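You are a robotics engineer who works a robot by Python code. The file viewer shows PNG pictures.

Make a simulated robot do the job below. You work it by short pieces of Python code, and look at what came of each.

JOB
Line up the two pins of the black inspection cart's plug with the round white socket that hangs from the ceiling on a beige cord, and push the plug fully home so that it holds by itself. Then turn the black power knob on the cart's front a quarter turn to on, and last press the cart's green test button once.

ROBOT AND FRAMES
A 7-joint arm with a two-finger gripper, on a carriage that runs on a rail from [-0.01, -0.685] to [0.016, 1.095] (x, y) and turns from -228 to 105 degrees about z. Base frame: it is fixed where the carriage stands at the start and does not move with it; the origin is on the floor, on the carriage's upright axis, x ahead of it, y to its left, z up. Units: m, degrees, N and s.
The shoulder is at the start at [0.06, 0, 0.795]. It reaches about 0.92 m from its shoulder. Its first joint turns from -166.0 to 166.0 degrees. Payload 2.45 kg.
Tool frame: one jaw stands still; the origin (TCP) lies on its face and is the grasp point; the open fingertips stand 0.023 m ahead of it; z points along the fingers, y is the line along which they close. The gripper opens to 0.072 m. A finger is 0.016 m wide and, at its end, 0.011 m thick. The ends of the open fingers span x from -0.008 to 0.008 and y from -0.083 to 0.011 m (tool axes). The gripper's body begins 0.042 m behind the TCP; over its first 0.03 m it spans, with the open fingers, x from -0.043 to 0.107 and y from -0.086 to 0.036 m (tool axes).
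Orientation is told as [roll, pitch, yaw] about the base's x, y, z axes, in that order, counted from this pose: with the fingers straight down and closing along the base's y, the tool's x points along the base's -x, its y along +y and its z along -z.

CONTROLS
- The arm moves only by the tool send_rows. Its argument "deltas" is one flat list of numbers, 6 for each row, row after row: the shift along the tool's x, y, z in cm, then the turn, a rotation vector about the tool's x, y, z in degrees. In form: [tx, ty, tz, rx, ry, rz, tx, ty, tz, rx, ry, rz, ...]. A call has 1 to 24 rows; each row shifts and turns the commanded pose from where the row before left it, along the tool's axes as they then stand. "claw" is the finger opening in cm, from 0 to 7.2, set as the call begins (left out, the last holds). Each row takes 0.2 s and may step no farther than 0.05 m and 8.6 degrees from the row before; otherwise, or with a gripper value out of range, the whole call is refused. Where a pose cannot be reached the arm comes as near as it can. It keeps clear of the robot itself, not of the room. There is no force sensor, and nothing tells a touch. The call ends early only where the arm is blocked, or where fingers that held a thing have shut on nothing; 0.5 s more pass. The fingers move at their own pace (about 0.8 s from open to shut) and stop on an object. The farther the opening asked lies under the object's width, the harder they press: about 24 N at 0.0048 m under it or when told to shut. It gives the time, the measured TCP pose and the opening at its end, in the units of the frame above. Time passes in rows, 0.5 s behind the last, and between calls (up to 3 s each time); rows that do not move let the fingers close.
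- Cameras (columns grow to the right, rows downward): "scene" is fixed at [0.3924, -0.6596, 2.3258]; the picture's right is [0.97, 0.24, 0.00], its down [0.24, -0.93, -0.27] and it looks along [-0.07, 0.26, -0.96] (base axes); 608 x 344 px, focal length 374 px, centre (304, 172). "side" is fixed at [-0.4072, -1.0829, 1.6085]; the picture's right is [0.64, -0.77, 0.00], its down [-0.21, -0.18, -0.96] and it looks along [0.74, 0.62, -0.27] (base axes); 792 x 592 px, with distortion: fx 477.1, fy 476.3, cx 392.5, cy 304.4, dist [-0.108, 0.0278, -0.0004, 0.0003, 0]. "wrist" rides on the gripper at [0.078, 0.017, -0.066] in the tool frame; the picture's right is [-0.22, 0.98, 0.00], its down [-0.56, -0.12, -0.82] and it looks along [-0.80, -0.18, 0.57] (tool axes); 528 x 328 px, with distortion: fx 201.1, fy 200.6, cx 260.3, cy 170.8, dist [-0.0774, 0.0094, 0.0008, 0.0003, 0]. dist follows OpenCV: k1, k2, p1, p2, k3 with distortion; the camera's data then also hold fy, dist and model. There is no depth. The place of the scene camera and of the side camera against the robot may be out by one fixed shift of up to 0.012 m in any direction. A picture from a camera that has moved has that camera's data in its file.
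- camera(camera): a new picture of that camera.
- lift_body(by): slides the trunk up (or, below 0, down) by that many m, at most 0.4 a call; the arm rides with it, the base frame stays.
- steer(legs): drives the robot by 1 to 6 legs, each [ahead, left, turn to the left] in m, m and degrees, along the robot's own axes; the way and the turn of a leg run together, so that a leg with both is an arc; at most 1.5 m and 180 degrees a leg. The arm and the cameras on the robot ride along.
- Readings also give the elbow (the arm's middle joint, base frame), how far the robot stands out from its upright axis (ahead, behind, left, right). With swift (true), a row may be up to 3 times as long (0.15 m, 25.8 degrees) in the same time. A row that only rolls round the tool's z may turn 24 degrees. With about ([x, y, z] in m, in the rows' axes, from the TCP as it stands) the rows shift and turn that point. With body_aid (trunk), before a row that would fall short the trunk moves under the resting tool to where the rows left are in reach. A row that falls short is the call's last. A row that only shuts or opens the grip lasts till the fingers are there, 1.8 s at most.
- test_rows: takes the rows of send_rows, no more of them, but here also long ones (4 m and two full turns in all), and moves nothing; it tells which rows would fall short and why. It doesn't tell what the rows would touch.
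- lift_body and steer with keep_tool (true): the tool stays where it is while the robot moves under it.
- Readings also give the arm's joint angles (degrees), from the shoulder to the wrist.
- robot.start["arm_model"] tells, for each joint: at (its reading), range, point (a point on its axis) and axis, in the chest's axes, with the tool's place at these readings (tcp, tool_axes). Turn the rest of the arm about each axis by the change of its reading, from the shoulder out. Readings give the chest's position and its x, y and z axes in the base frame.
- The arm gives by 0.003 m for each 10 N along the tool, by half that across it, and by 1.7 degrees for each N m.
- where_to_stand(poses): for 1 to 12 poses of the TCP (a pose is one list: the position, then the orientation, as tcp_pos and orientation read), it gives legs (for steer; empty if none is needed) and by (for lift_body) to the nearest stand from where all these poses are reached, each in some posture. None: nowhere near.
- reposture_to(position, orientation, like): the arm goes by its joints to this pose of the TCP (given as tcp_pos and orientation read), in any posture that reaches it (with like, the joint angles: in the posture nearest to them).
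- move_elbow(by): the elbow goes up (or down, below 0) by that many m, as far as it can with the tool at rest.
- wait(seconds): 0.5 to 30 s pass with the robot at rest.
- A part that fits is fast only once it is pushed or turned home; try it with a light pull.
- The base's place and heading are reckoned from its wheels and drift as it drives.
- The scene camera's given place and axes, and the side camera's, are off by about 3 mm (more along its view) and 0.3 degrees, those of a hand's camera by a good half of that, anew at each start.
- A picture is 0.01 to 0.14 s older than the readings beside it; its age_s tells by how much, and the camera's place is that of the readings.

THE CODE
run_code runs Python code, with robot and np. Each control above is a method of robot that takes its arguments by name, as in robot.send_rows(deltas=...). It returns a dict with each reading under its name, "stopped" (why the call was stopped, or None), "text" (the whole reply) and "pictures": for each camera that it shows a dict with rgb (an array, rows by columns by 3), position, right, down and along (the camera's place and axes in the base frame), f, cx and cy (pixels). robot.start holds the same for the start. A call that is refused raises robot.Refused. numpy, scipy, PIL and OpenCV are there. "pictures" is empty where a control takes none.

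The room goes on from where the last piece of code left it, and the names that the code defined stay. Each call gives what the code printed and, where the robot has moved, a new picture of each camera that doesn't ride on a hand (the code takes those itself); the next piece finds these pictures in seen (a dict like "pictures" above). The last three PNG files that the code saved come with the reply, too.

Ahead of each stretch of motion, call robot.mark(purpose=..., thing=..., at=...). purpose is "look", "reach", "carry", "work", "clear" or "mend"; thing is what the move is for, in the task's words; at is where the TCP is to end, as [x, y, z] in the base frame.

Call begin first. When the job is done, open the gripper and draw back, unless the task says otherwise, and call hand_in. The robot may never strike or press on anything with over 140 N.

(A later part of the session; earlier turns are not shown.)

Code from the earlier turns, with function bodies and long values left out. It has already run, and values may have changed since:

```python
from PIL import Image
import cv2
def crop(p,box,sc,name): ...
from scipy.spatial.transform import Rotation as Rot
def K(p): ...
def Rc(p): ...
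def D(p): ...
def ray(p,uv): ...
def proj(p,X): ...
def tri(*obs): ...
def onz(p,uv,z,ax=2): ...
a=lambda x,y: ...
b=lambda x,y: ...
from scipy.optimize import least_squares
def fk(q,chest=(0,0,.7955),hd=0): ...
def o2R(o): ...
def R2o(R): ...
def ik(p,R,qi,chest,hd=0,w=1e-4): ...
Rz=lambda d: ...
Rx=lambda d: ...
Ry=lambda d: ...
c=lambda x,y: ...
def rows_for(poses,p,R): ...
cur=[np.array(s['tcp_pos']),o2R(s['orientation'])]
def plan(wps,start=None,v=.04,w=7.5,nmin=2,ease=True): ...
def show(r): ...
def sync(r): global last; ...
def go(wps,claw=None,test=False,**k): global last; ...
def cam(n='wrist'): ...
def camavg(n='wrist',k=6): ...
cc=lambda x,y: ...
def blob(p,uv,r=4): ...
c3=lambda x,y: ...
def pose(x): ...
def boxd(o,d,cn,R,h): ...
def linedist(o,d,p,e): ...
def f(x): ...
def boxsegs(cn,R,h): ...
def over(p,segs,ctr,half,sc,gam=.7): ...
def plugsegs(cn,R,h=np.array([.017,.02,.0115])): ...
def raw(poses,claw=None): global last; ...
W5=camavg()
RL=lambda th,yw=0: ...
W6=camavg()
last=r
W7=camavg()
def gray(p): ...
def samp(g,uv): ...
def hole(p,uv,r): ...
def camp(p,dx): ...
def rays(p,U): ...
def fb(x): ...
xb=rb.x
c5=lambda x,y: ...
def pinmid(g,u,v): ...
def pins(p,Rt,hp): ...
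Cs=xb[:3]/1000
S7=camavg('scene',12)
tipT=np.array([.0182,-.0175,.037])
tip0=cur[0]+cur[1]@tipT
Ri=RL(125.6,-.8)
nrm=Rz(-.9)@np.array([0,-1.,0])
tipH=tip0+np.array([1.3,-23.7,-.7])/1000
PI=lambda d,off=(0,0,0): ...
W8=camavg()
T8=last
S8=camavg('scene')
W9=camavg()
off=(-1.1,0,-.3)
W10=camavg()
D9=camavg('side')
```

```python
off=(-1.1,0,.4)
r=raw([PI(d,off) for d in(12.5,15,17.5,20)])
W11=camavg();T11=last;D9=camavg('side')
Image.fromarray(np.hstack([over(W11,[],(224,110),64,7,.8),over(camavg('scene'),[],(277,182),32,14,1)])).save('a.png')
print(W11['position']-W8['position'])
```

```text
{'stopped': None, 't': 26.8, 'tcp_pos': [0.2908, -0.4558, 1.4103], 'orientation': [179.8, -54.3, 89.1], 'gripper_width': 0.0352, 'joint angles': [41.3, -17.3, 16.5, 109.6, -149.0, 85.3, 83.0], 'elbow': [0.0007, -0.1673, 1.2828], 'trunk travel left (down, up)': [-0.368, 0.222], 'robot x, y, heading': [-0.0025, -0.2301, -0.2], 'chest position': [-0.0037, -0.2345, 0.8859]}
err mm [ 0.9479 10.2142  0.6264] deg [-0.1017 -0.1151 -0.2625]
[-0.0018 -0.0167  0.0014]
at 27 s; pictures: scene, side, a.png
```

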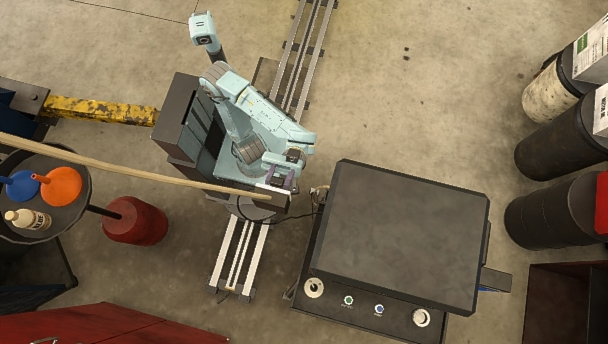

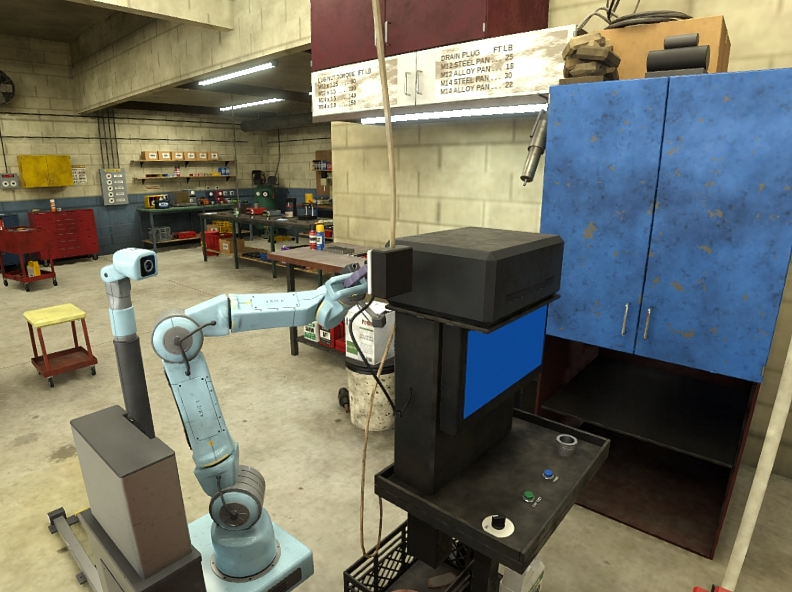

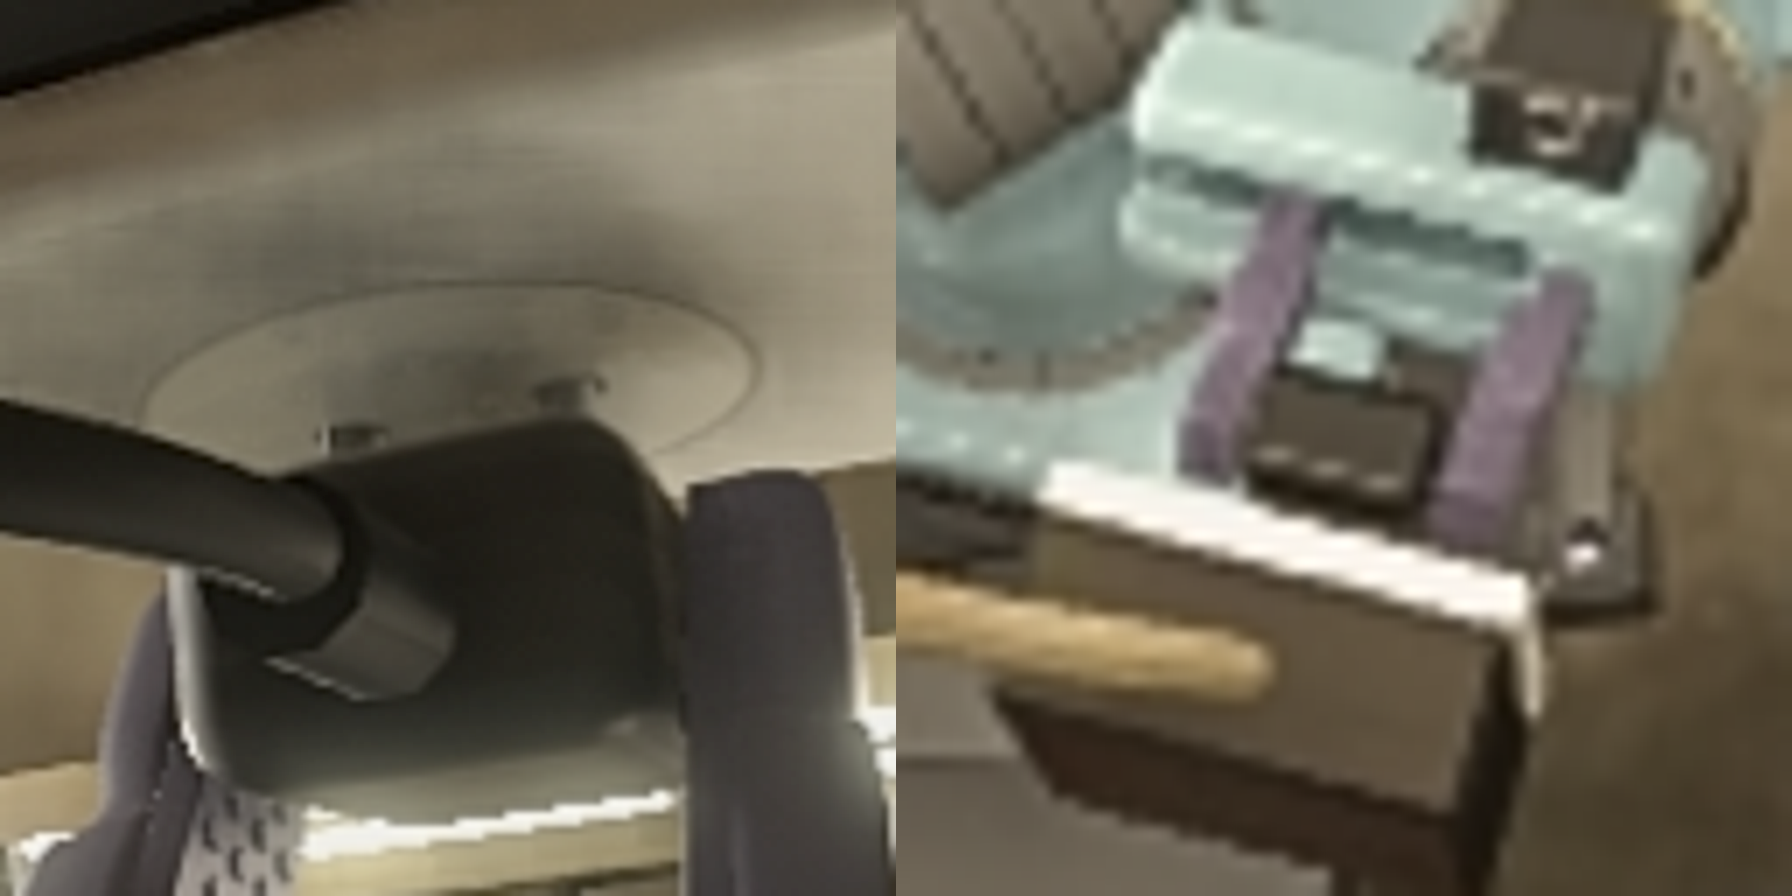

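```python
off=(-1.1,0,.6)
r=raw([PI(d,off) for d in(22.5,25,27.5,30)])
W12=camavg();T12=last
Image.fromarray(np.hstack([over(W12,[],(224,110),64,7,.8),over(camavg('scene'),[],(277,182),32,14,1)])).save('a.png')
print(W12['position']-W8['position'])
```

```text
{'stopped': None, 't': 27.9, 'tcp_pos': [0.2915, -0.4656, 1.4115], 'orientation': [-179.9, -53.9, 88.6], 'gripper_width': 0.0352, 'joint angles': [41.6, -16.5, 15.6, 109.1, -149.8, 84.7, 83.7], 'elbow': [0.0034, -0.174, 1.286], 'trunk travel left (down, up)': [-0.368, 0.222], 'robot x, y, heading': [-0.0025, -0.2302, -0.2], 'chest position': [-0.004, -0.2341, 0.886]}
err mm [ 1.805  10.413   1.6264] deg [-0.4988  0.0682 -0.5189]
[-0.0014 -0.0261  0.0031]
at 28 s; pictures: scene, side, a.png
```

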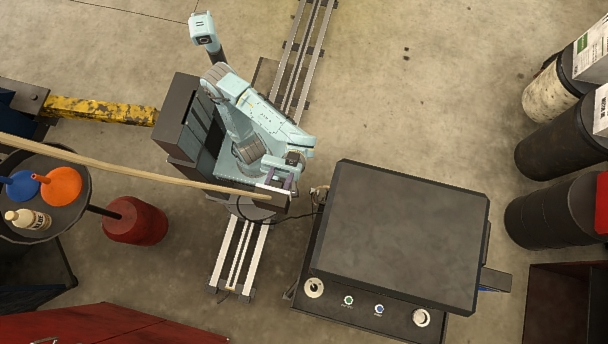

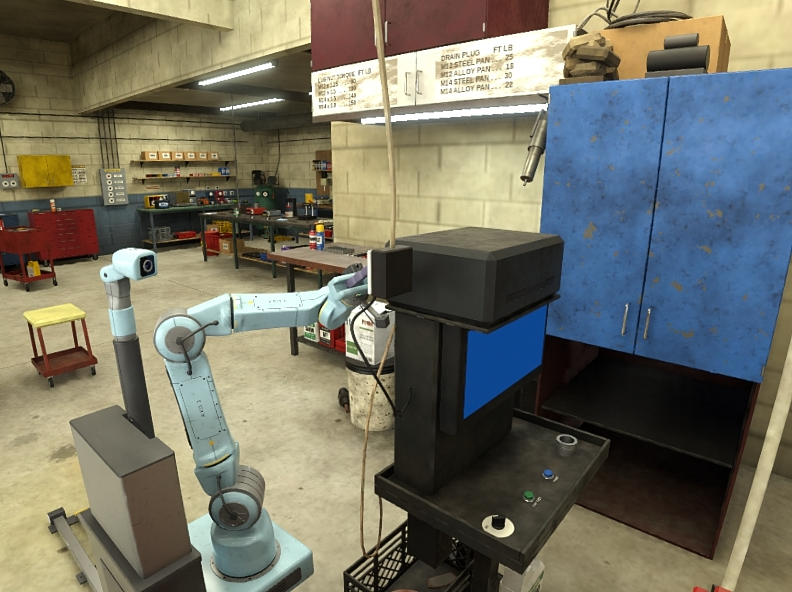

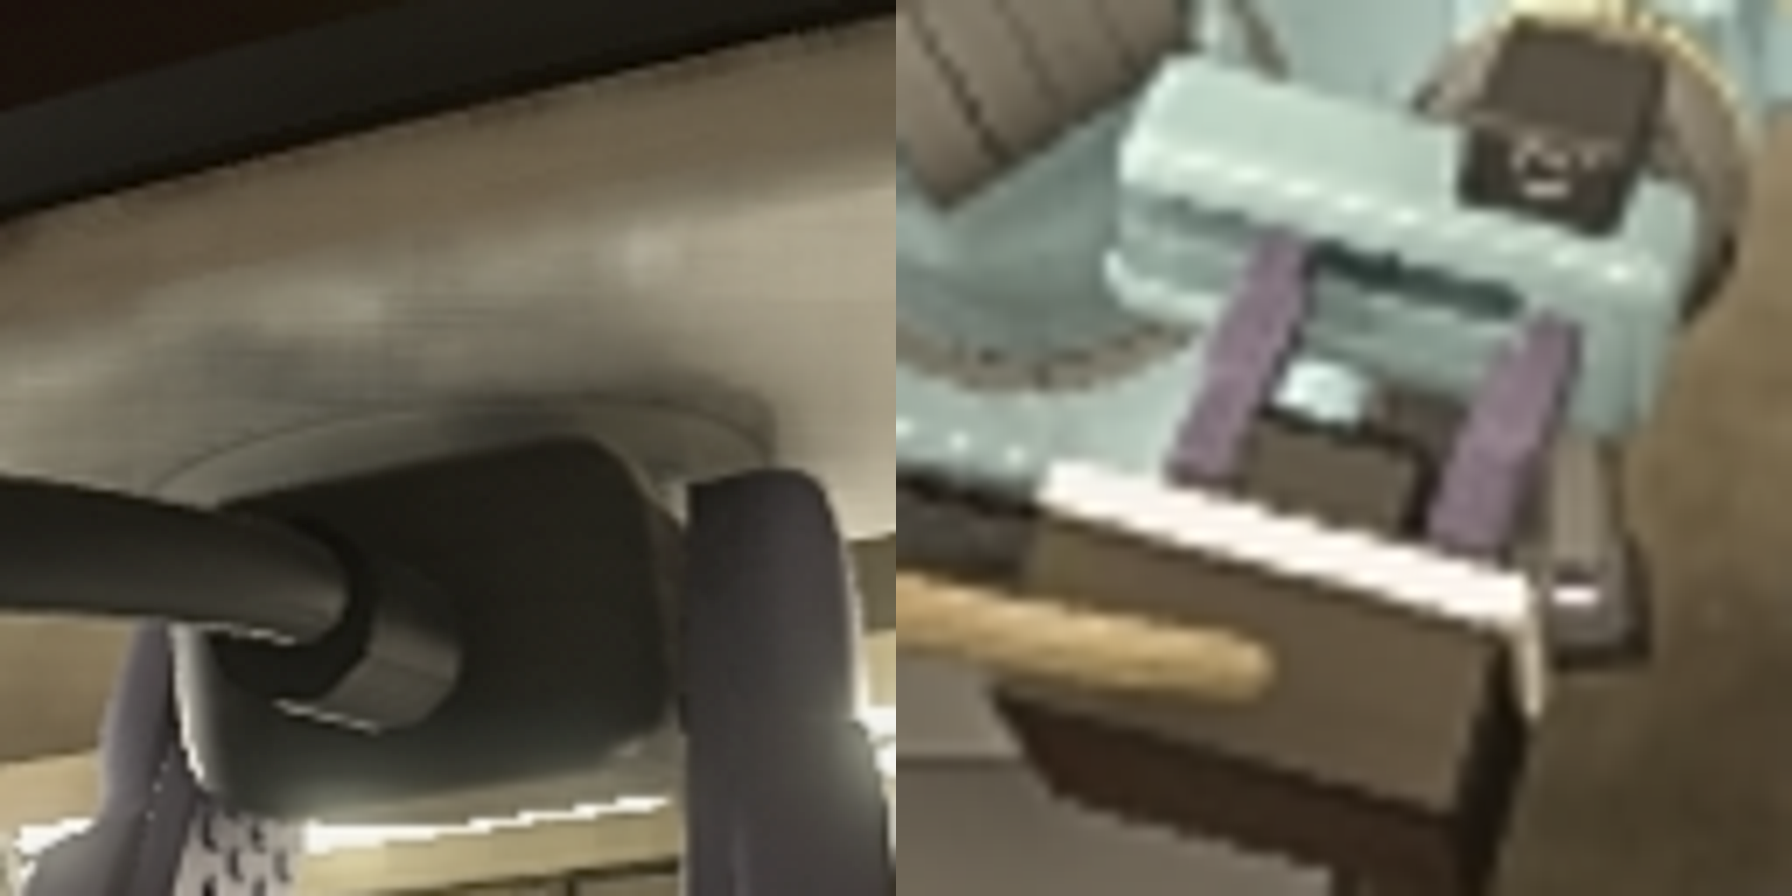

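```python
Rs=Rot.from_rotvec(np.radians(xb[3:6])).as_matrix();rad=xb[6]/1000
def fitring(p,dx0=np.zeros(6),angs=np.arange(185,356,5),holes=None,seed=None):
    dx=dx0.copy();g=gray(p)
    circ=Cs+rad*(np.c_[np.cos(np.radians(np.arange(0,360,.1))),np.zeros(3600),np.sin(np.radians(np.arange(0,360,.1)))]@Rs.T)
    def solve(pts,dx):
        def f(x):
            q=camp(p,x);U=proj(q,circ);i=np.linalg.norm(U[None]-pts[:,None],axis=2).argmin(1);t=U[(i+1)%3600]-U[i];t/=np.linalg.norm(t,axis=1)[:,None]
            e=pts-U[i];res=list((e[:,0]*t[:,1]-e[:,1]*t[:,0])/.25)+list(x[:3]/2)+list(x[3:]/.25)
            return np.array(res)
        return least_squares(f,dx,loss='soft_l1',diff_step=None).x
    if seed is not None: dx=solve(np.array(seed),dx)
    for it in range(2):
        q=camp(p,dx);U=proj(q,circ);pts=[]
        for an in angs:
            i=int(an*10)%3600;t=U[(i+1)%3600]-U[i];t/=np.linalg.norm(t);n=np.array([-t[1],t[0]]);ss=np.arange(-1.5,1.51,.1)
            w=np.mean([samp(g,U[i]+k*t+np.outer(ss,n)) for k in(-1,0,1)],0);j=w.argmin()
            if 1<j<len(ss)-2: pts.append(U[i]+ss[j]*n)
        dx=solve(np.array(pts),dx)
    return camp(p,dx),dx,len(pts)
k7=lambda x,y,v0=46:(160+x/7-.5,v0+y/7-.5)
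q8,d8,n8=fitring(W8,seed=[k7(*u,36) for u in[(117,295),(450,131),(728,262),(250,167),(650,170),(450,420)]],angs=np.arange(150,400,5))
q11,d11,n11=fitring(W11,seed=[k7(*u) for u in[(150,397),(500,281),(761,365),(250,325),(700,308)]])
q12,d12,n12=fitring(W12,seed=[k7(*u) for u in[(170,478),(550,397),(772,455),(270,436),(700,410),(400,406)]],angs=np.arange(205,340,4))
for q,d,n in((q8,d8,n8),(q11,d11,n11),(q12,d12,n12)): print(Rs.T@(q['position']-Cs)*1000,d,n)
def edge(p,u,v0,v1):
    vs=np.arange(v0,v1,.1);g=gray(p);w=np.mean([samp(g,np.c_[np.full(len(vs),u+k),vs-k*.25]) for k in range(-3,4)],0);return vs[np.abs(np.gradient(w)).argmax()]
for q in(q8,q11,q12):
    v=edge(q,224,104,117);o,d=ray(q,(224,v));o=Rs.T@(o-Cs);d=Rs.T@d
    print('edge v',v,'gap if the edge lies 15/17/19 mm below centre',[round(float((o+d*(-h/1000-o[2])/d[2])[1]*1000),2) for h in(15,17,19)])
print(Rs.T@(pins(q8,o2R(T8['orientation']),xb[7]/1000)-Cs)*1000)
D12=camavg('side')
Image.fromarray(np.hstack([over(D9,[],(370,285),32,14,.8),over(D12,[],(370,285),32,14,.8)])).save('a.png')
```

```text
[  34.8696   54.6529 -109.543 ] [-1.4593  0.8482  1.5436  0.0429 -0.025   0.0127] 50
[  35.3619   39.0121 -108.8969] [ 0.5628  1.897   0.6777 -0.2011  0.0256 -0.217 ] 33
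[  34.5254   29.5809 -106.6073] [-0.8366  1.8656  1.1997 -0.1917 -0.0096 -0.3045] 29
edge v 104.0 gap if the edge lies 15/17/19 mm below centre [20.23, 20.95, 21.68]
edge v 107.79999999999978 gap if the edge lies 15/17/19 mm below centre [7.17, 7.85, 8.53]
edge v 110.39999999999964 gap if the edge lies 15/17/19 mm below centre [0.6, 1.23, 1.87]
res [-0.0264 -0.1189  0.0243  0.1154]
[ 0.8797  6.477  -0.1397]
at 28 s; pictures: a.png
```

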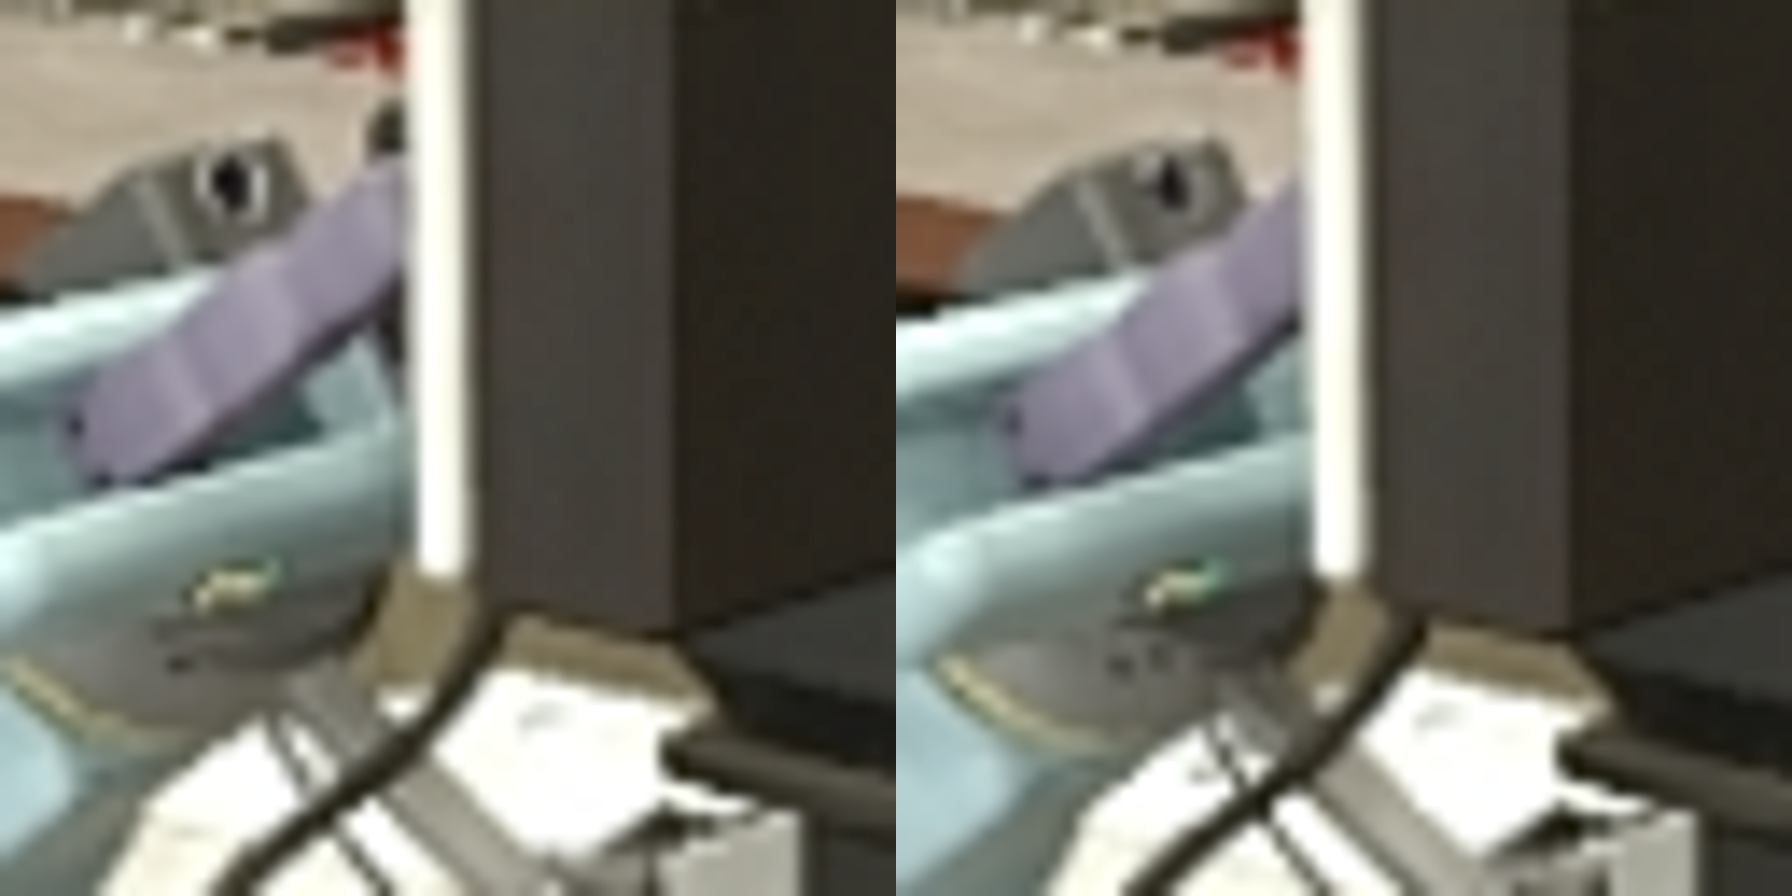

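```python
for q,T in((q11,T11),(q12,T12)):
    v=edge(q,264,109,119);o,d=ray(q,(264,v));o=Rs.T@(o-Cs);d=Rs.T@d
    print(v,[round(float((o+d*(h/1000)/d[2])[1]*1000),2) for h in(107,109,111)])
for p in(W5,W6,W7,W9,W10,W11,W12): print(edge(p,224,105.5,117))
Image.fromarray(np.hstack([over(W11,[],(228,130),56,8,.5),over(W12,[],(228,130),56,8,.5)])).save('a.png')
```

```text
113.49999999999974 [9.89, 9.35, 8.8]
113.39999999999975 [1.12, 0.59, 0.06]
106.79999999999993
107.09999999999991
108.19999999999985
107.1999999999999
107.1999999999999
107.79999999999987
110.39999999999972
at 28 s; pictures: a.png
```

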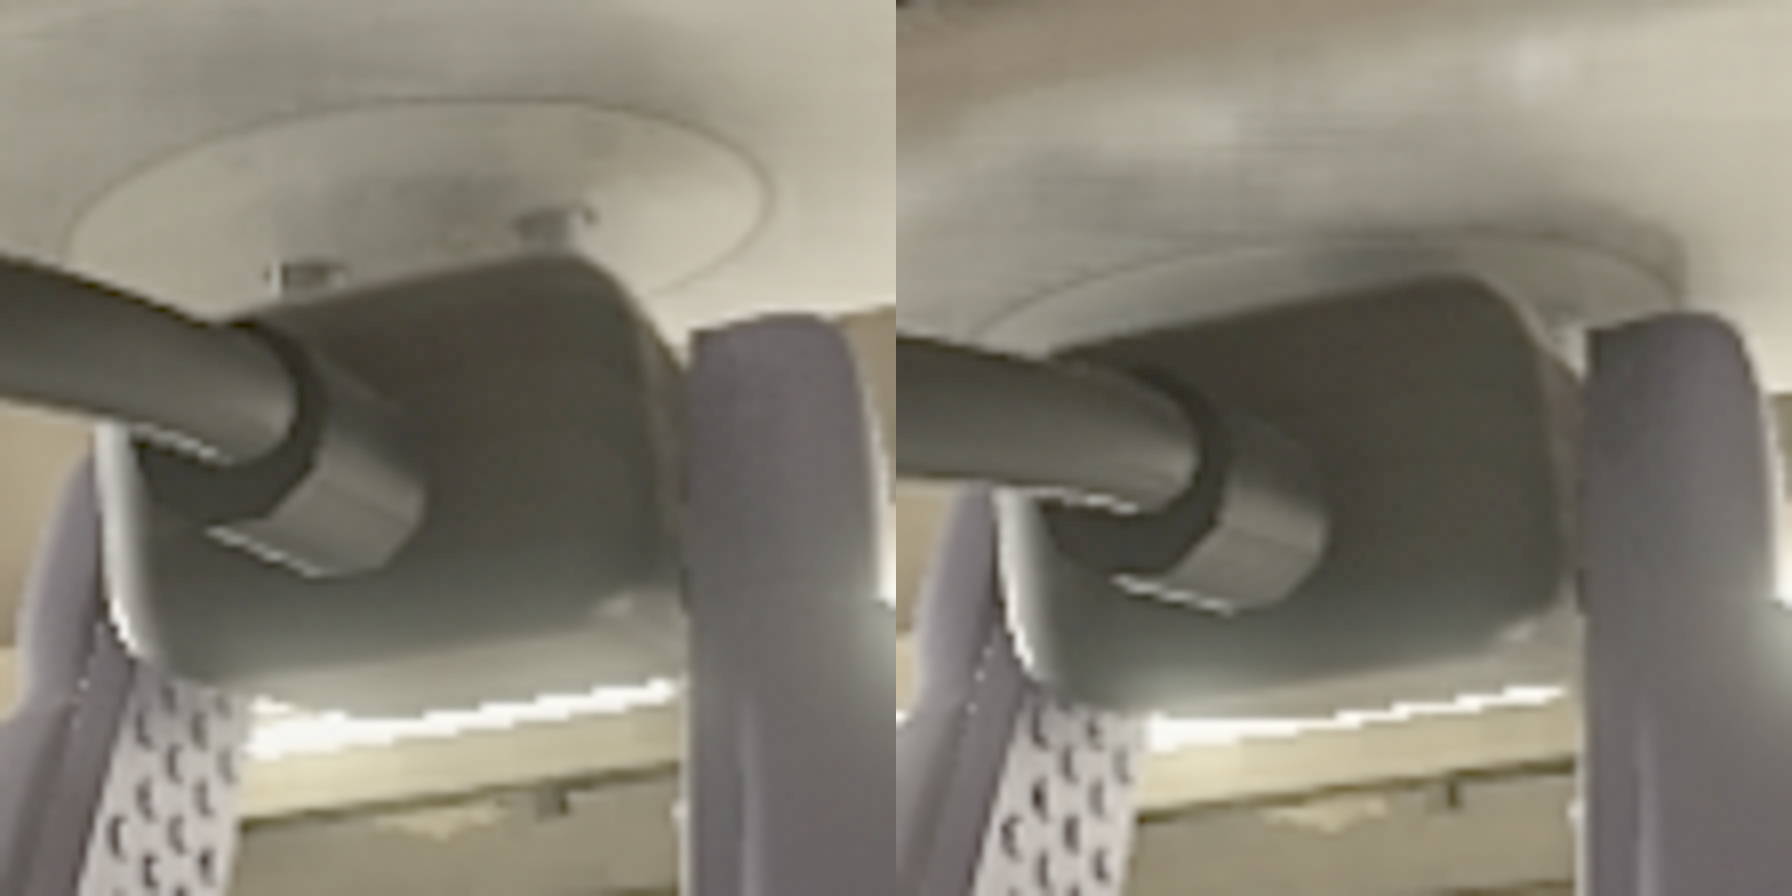

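```python
faceT=tipT-Ri.T@nrm*.018
def PJ(d,a,off):
    R=RL(125.6+a,-.8);return (tipH+np.array(off)/1000+nrm*(d-18)/1000-R@faceT,R)
r=raw([PJ(31.5,.8,(-1.3,0,.2)),PJ(33,1.5,(-1.4,0,-.1)),PJ(34.5,2,(-1.5,0,-.3))])
W13=camavg();T13=last
q13,d13,n13=fitring(W13,seed=[k7(*u) for u in[(170,478),(550,397),(772,455),(270,436),(700,410),(400,406)]],angs=np.arange(205,340,4))
def gaps(q):
    print(Rs.T@(q['position']-Cs)*1000)
    v=edge(q,224,105,117);o,d=ray(q,(224,v));o=Rs.T@(o-Cs);d=Rs.T@d
    print('edge v',v,'gap',round(float((o+d*(-.0165-o[2])/d[2])[1]*1000),2))
    o,d=ray(q,(264,113.4));o=Rs.T@(o-Cs);d=Rs.T@d;print('finger',round(float((o+d*.109/d[2])[1]*1000),2))
gaps(q12);gaps(q13);print(d13,n13)
Image.fromarray(np.hstack([over(W12,[],(228,130),56,8,.7),over(W13,[],(228,130),56,8,.7)])).save('a.png')
```

```text
{'stopped': None, 't': 28.8, 'tcp_pos': [0.2902, -0.4653, 1.4109], 'orientation': [-179.8, -51.7, 88.9], 'gripper_width': 0.0352, 'joint angles': [42.0, -16.3, 15.1, 110.1, -153.2, 85.5, 86.0], 'elbow': [0.0062, -0.1764, 1.2837], 'trunk travel left (down, up)': [-0.368, 0.222], 'robot x, y, heading': [-0.0025, -0.23, -0.2], 'chest position': [-0.0039, -0.2341, 0.8849]}
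err mm [ 0.9791 15.4614  2.7137] deg [-0.6979  0.1346 -0.1423]
[  34.5254   29.5809 -106.6073]
edge v 110.3999999999997 gap 1.08
finger 0.59
[  37.1623   27.0442 -109.3717]
edge v 112.89999999999955 gap 2.26
finger 2.19
[ 0.5562  3.8035 -1.2829  0.0552  0.0039 -0.1407] 11
at 29 s; pictures: scene, side, a.png
```

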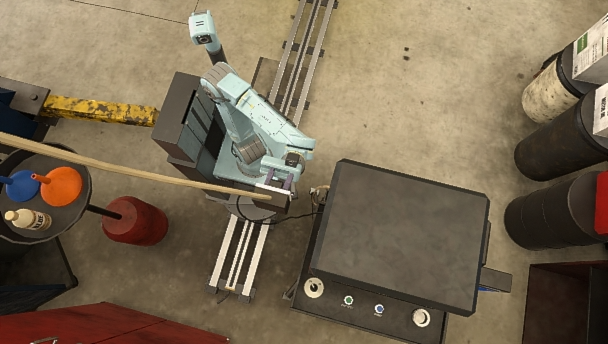

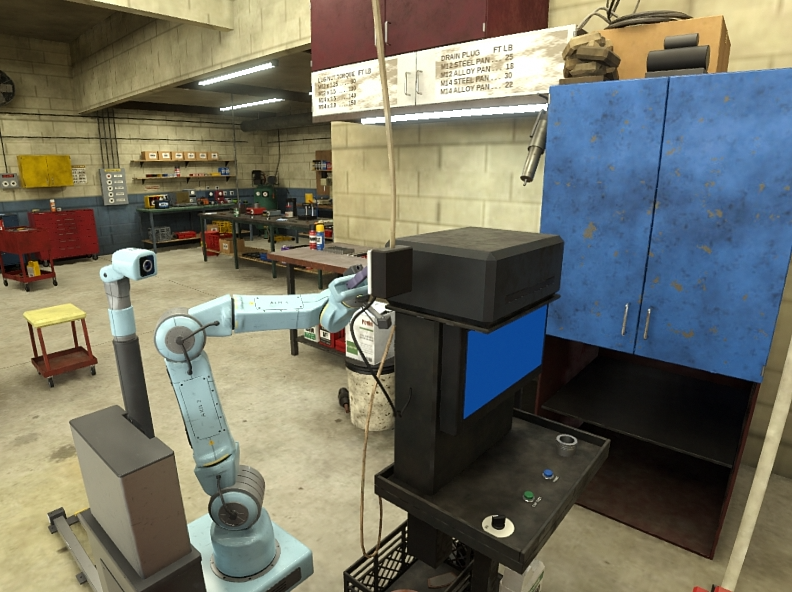

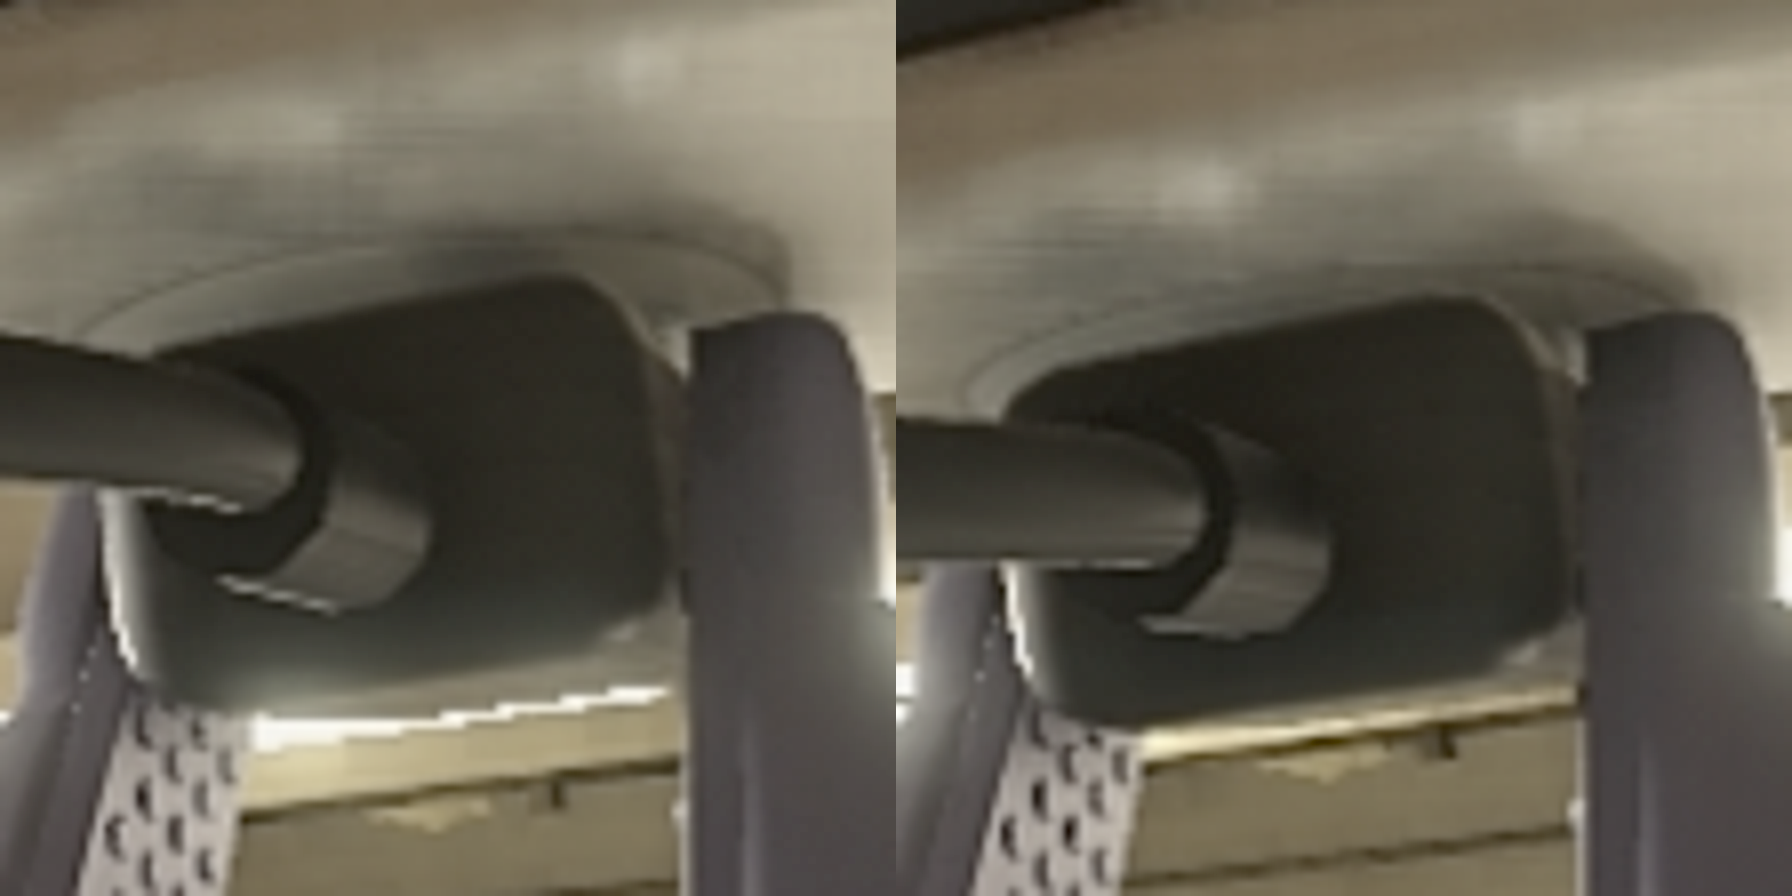

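```python
k8=lambda x,y:(172+(x-896)/8-.5,74+y/8-.5)
q13,d13,n13=fitring(W13,seed=[k8(*u) for u in[(966,400),(1020,348),(1130,310),(1300,277),(1450,265),(1600,276),(1670,300)]],angs=np.arange(195,340,4))
gaps(q13);print(d13,n13)
for q in (q12,q13):
    g=gray(q)
    for u in (210,224,236):
        vs=np.arange(98,118,.1);w=np.mean([samp(g,np.c_[np.full(len(vs),u+k),vs-k*.18]) for k in range(-2,3)],0);e=edge(q,u,103,120)
        m=vs<e-2;print(u,'ring',round(vs[m][(w-np.convolve(np.pad(w,12,'edge'),np.ones(25)/25,'valid'))[m].argmin()],1),'edge',round(e,1))
ringseg=[(Cs+rad*Rs@[np.cos(t),0,np.sin(t)],Cs+rad*Rs@[np.cos(t+.08),0,np.sin(t+.08)]) for t in np.arange(0,6.28,.2)]
Image.fromarray(np.hstack([over(q13,ringseg+boxsegs(Cs+Rs@[0,.012,0],Rs,np.array([.018,.012,.02])),(228,130),56,8,.7),over(camavg('scene'),[],(277,182),32,14,1)])).save('a.png')
```

```text
[  35.3017   24.8913 -108.5635]
edge v 112.89999999999955 gap 0.36
finger 0.15
[-1.3413  1.6773 -0.4901 -0.02   -0.0387  0.0184] 27
210 ring 104.8 edge 113.2
224 ring 102.9 edge 110.4
236 ring 102.6 edge 108.4
210 ring 109.6 edge 115.6
224 ring 107.5 edge 112.9
236 ring 107.1 edge 110.7
at 29 s; pictures: a.png
```

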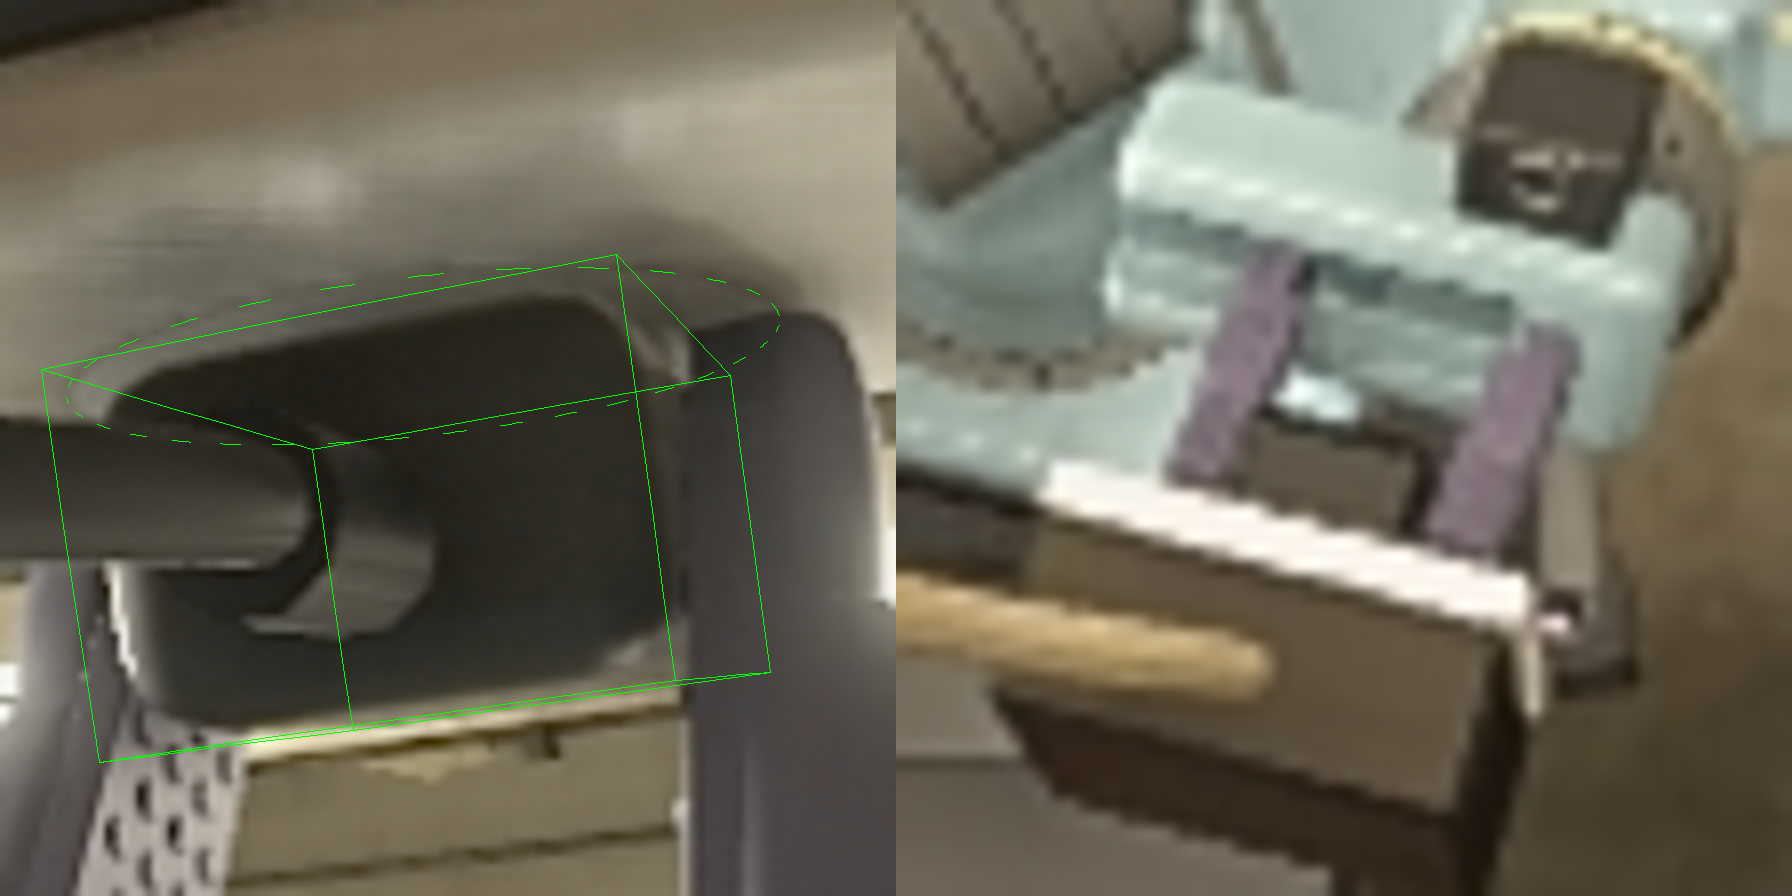

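```python
S13=camavg('scene',10)
import matplotlib
```

```text
Traceback (most recent call last):
  File "code27", line 3, in <module>
    import matplotlib
ModuleNotFoundError: No module named 'matplotlib'
at 29 s; pictures: none, as the robot has not moved
```

```python
S13=camavg('scene',10)
xs=np.arange(.235,.315,.0002);ys=np.arange(-.405,-.505,-.0002)
G=np.stack(list(np.meshgrid(xs,ys))+[np.full((len(ys),len(xs)),1.44)],-1)
U=proj(S13,G.reshape(-1,3)).reshape(len(ys),len(xs),2).astype(np.float32)
ims=[]
for p in(S7,S8,S13):
    im=cv2.remap(p['rgb'],U[...,0],U[...,1],cv2.INTER_CUBIC);ims.append((255*(im/255)**.7).astype(np.uint8))
    for x0 in(.263,.266,.269):
        w=im[:,(xs>x0)&(xs<x0+.003)].mean((1,2));d=np.gradient(w);m=ys>-.47
        from scipy.signal import find_peaks
        pk,_=find_peaks(-np.convolve(d,np.ones(7)/7,'same'),height=3);print(x0,(ys[pk]*1000).round(1))
Image.fromarray(np.hstack(ims)).save('a.png')
```

```text
0.263 [-415.4 -435.  -458.  -484.2]
0.266 [-415.2 -434.2 -484.4]
0.269 [-415.4 -433.8 -484.6]
0.263 [-421.4 -432.6 -451.  -484.2]
0.266 [-432.8 -451.6 -470.2 -484.4]
0.269 [-432.6 -451.6 -484.6]
0.263 [-427.2 -437.4 -456.4 -484.2]
0.266 [-427.4 -456.6 -484.4]
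0.269 [-427.4 -456.6 -484.6]
at 29 s; pictures: a.png
```

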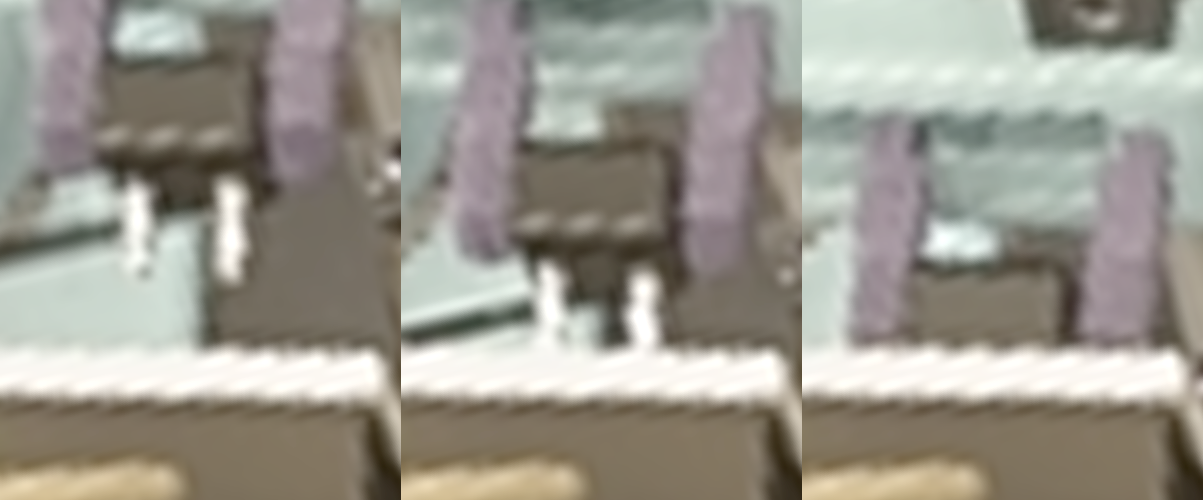

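```python
offr=(-1.1,0,.6)
robot.mark(purpose='work',thing="light pull on the plug",at=PJ(17,2.4,offr)[0].tolist())
r=raw([PJ(29,2.1,(-1.4,0,0)),PJ(23,2.3,(-1.2,0,.3)),PJ(19,2.4,offr),PJ(17,2.4,offr)])
W14=camavg();T14=last;S14=camavg('scene');D14=camavg('side')
im=cv2.remap(S14['rgb'],U[...,0],U[...,1],cv2.INTER_CUBIC);w=im[:,(xs>.263)&(xs<.272)].mean((1,2));print((ys[find_peaks(-np.convolve(np.gradient(w),np.ones(7)/7,'same'),height=3)[0]]*1000).round(1))
Image.fromarray(np.hstack([over(W13,[],(228,130),56,8,.7),over(W14,[],(228,130),56,8,.7)])).save('a.png')
Image.fromarray(over(D14,[],(470,420),150,4,.55)).save('b.png')
Image.fromarray(over(S14,[],(290,245),75,7,.7)).save('c.png')
```

```text
{'stopped': None, 't': 29.7, 'tcp_pos': [0.2901, -0.4653, 1.4108], 'orientation': [-179.6, -51.6, 88.8], 'gripper_width': 0.0352, 'joint angles': [41.8, -16.7, 15.4, 110.3, -153.2, 85.7, 85.5], 'elbow': [0.0049, -0.172, 1.2863], 'trunk travel left (down, up)': [-0.368, 0.222], 'robot x, y, heading': [-0.0025, -0.2304, -0.2], 'chest position': [-0.0039, -0.2384, 0.8857]}
err mm [ 0.205  -1.9833  1.8702] deg [-0.3956  0.2543 -0.0857]
[-427.8 -456.6 -484.4]
at 30 s; pictures: scene, side, a.png, b.png, c.png
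```

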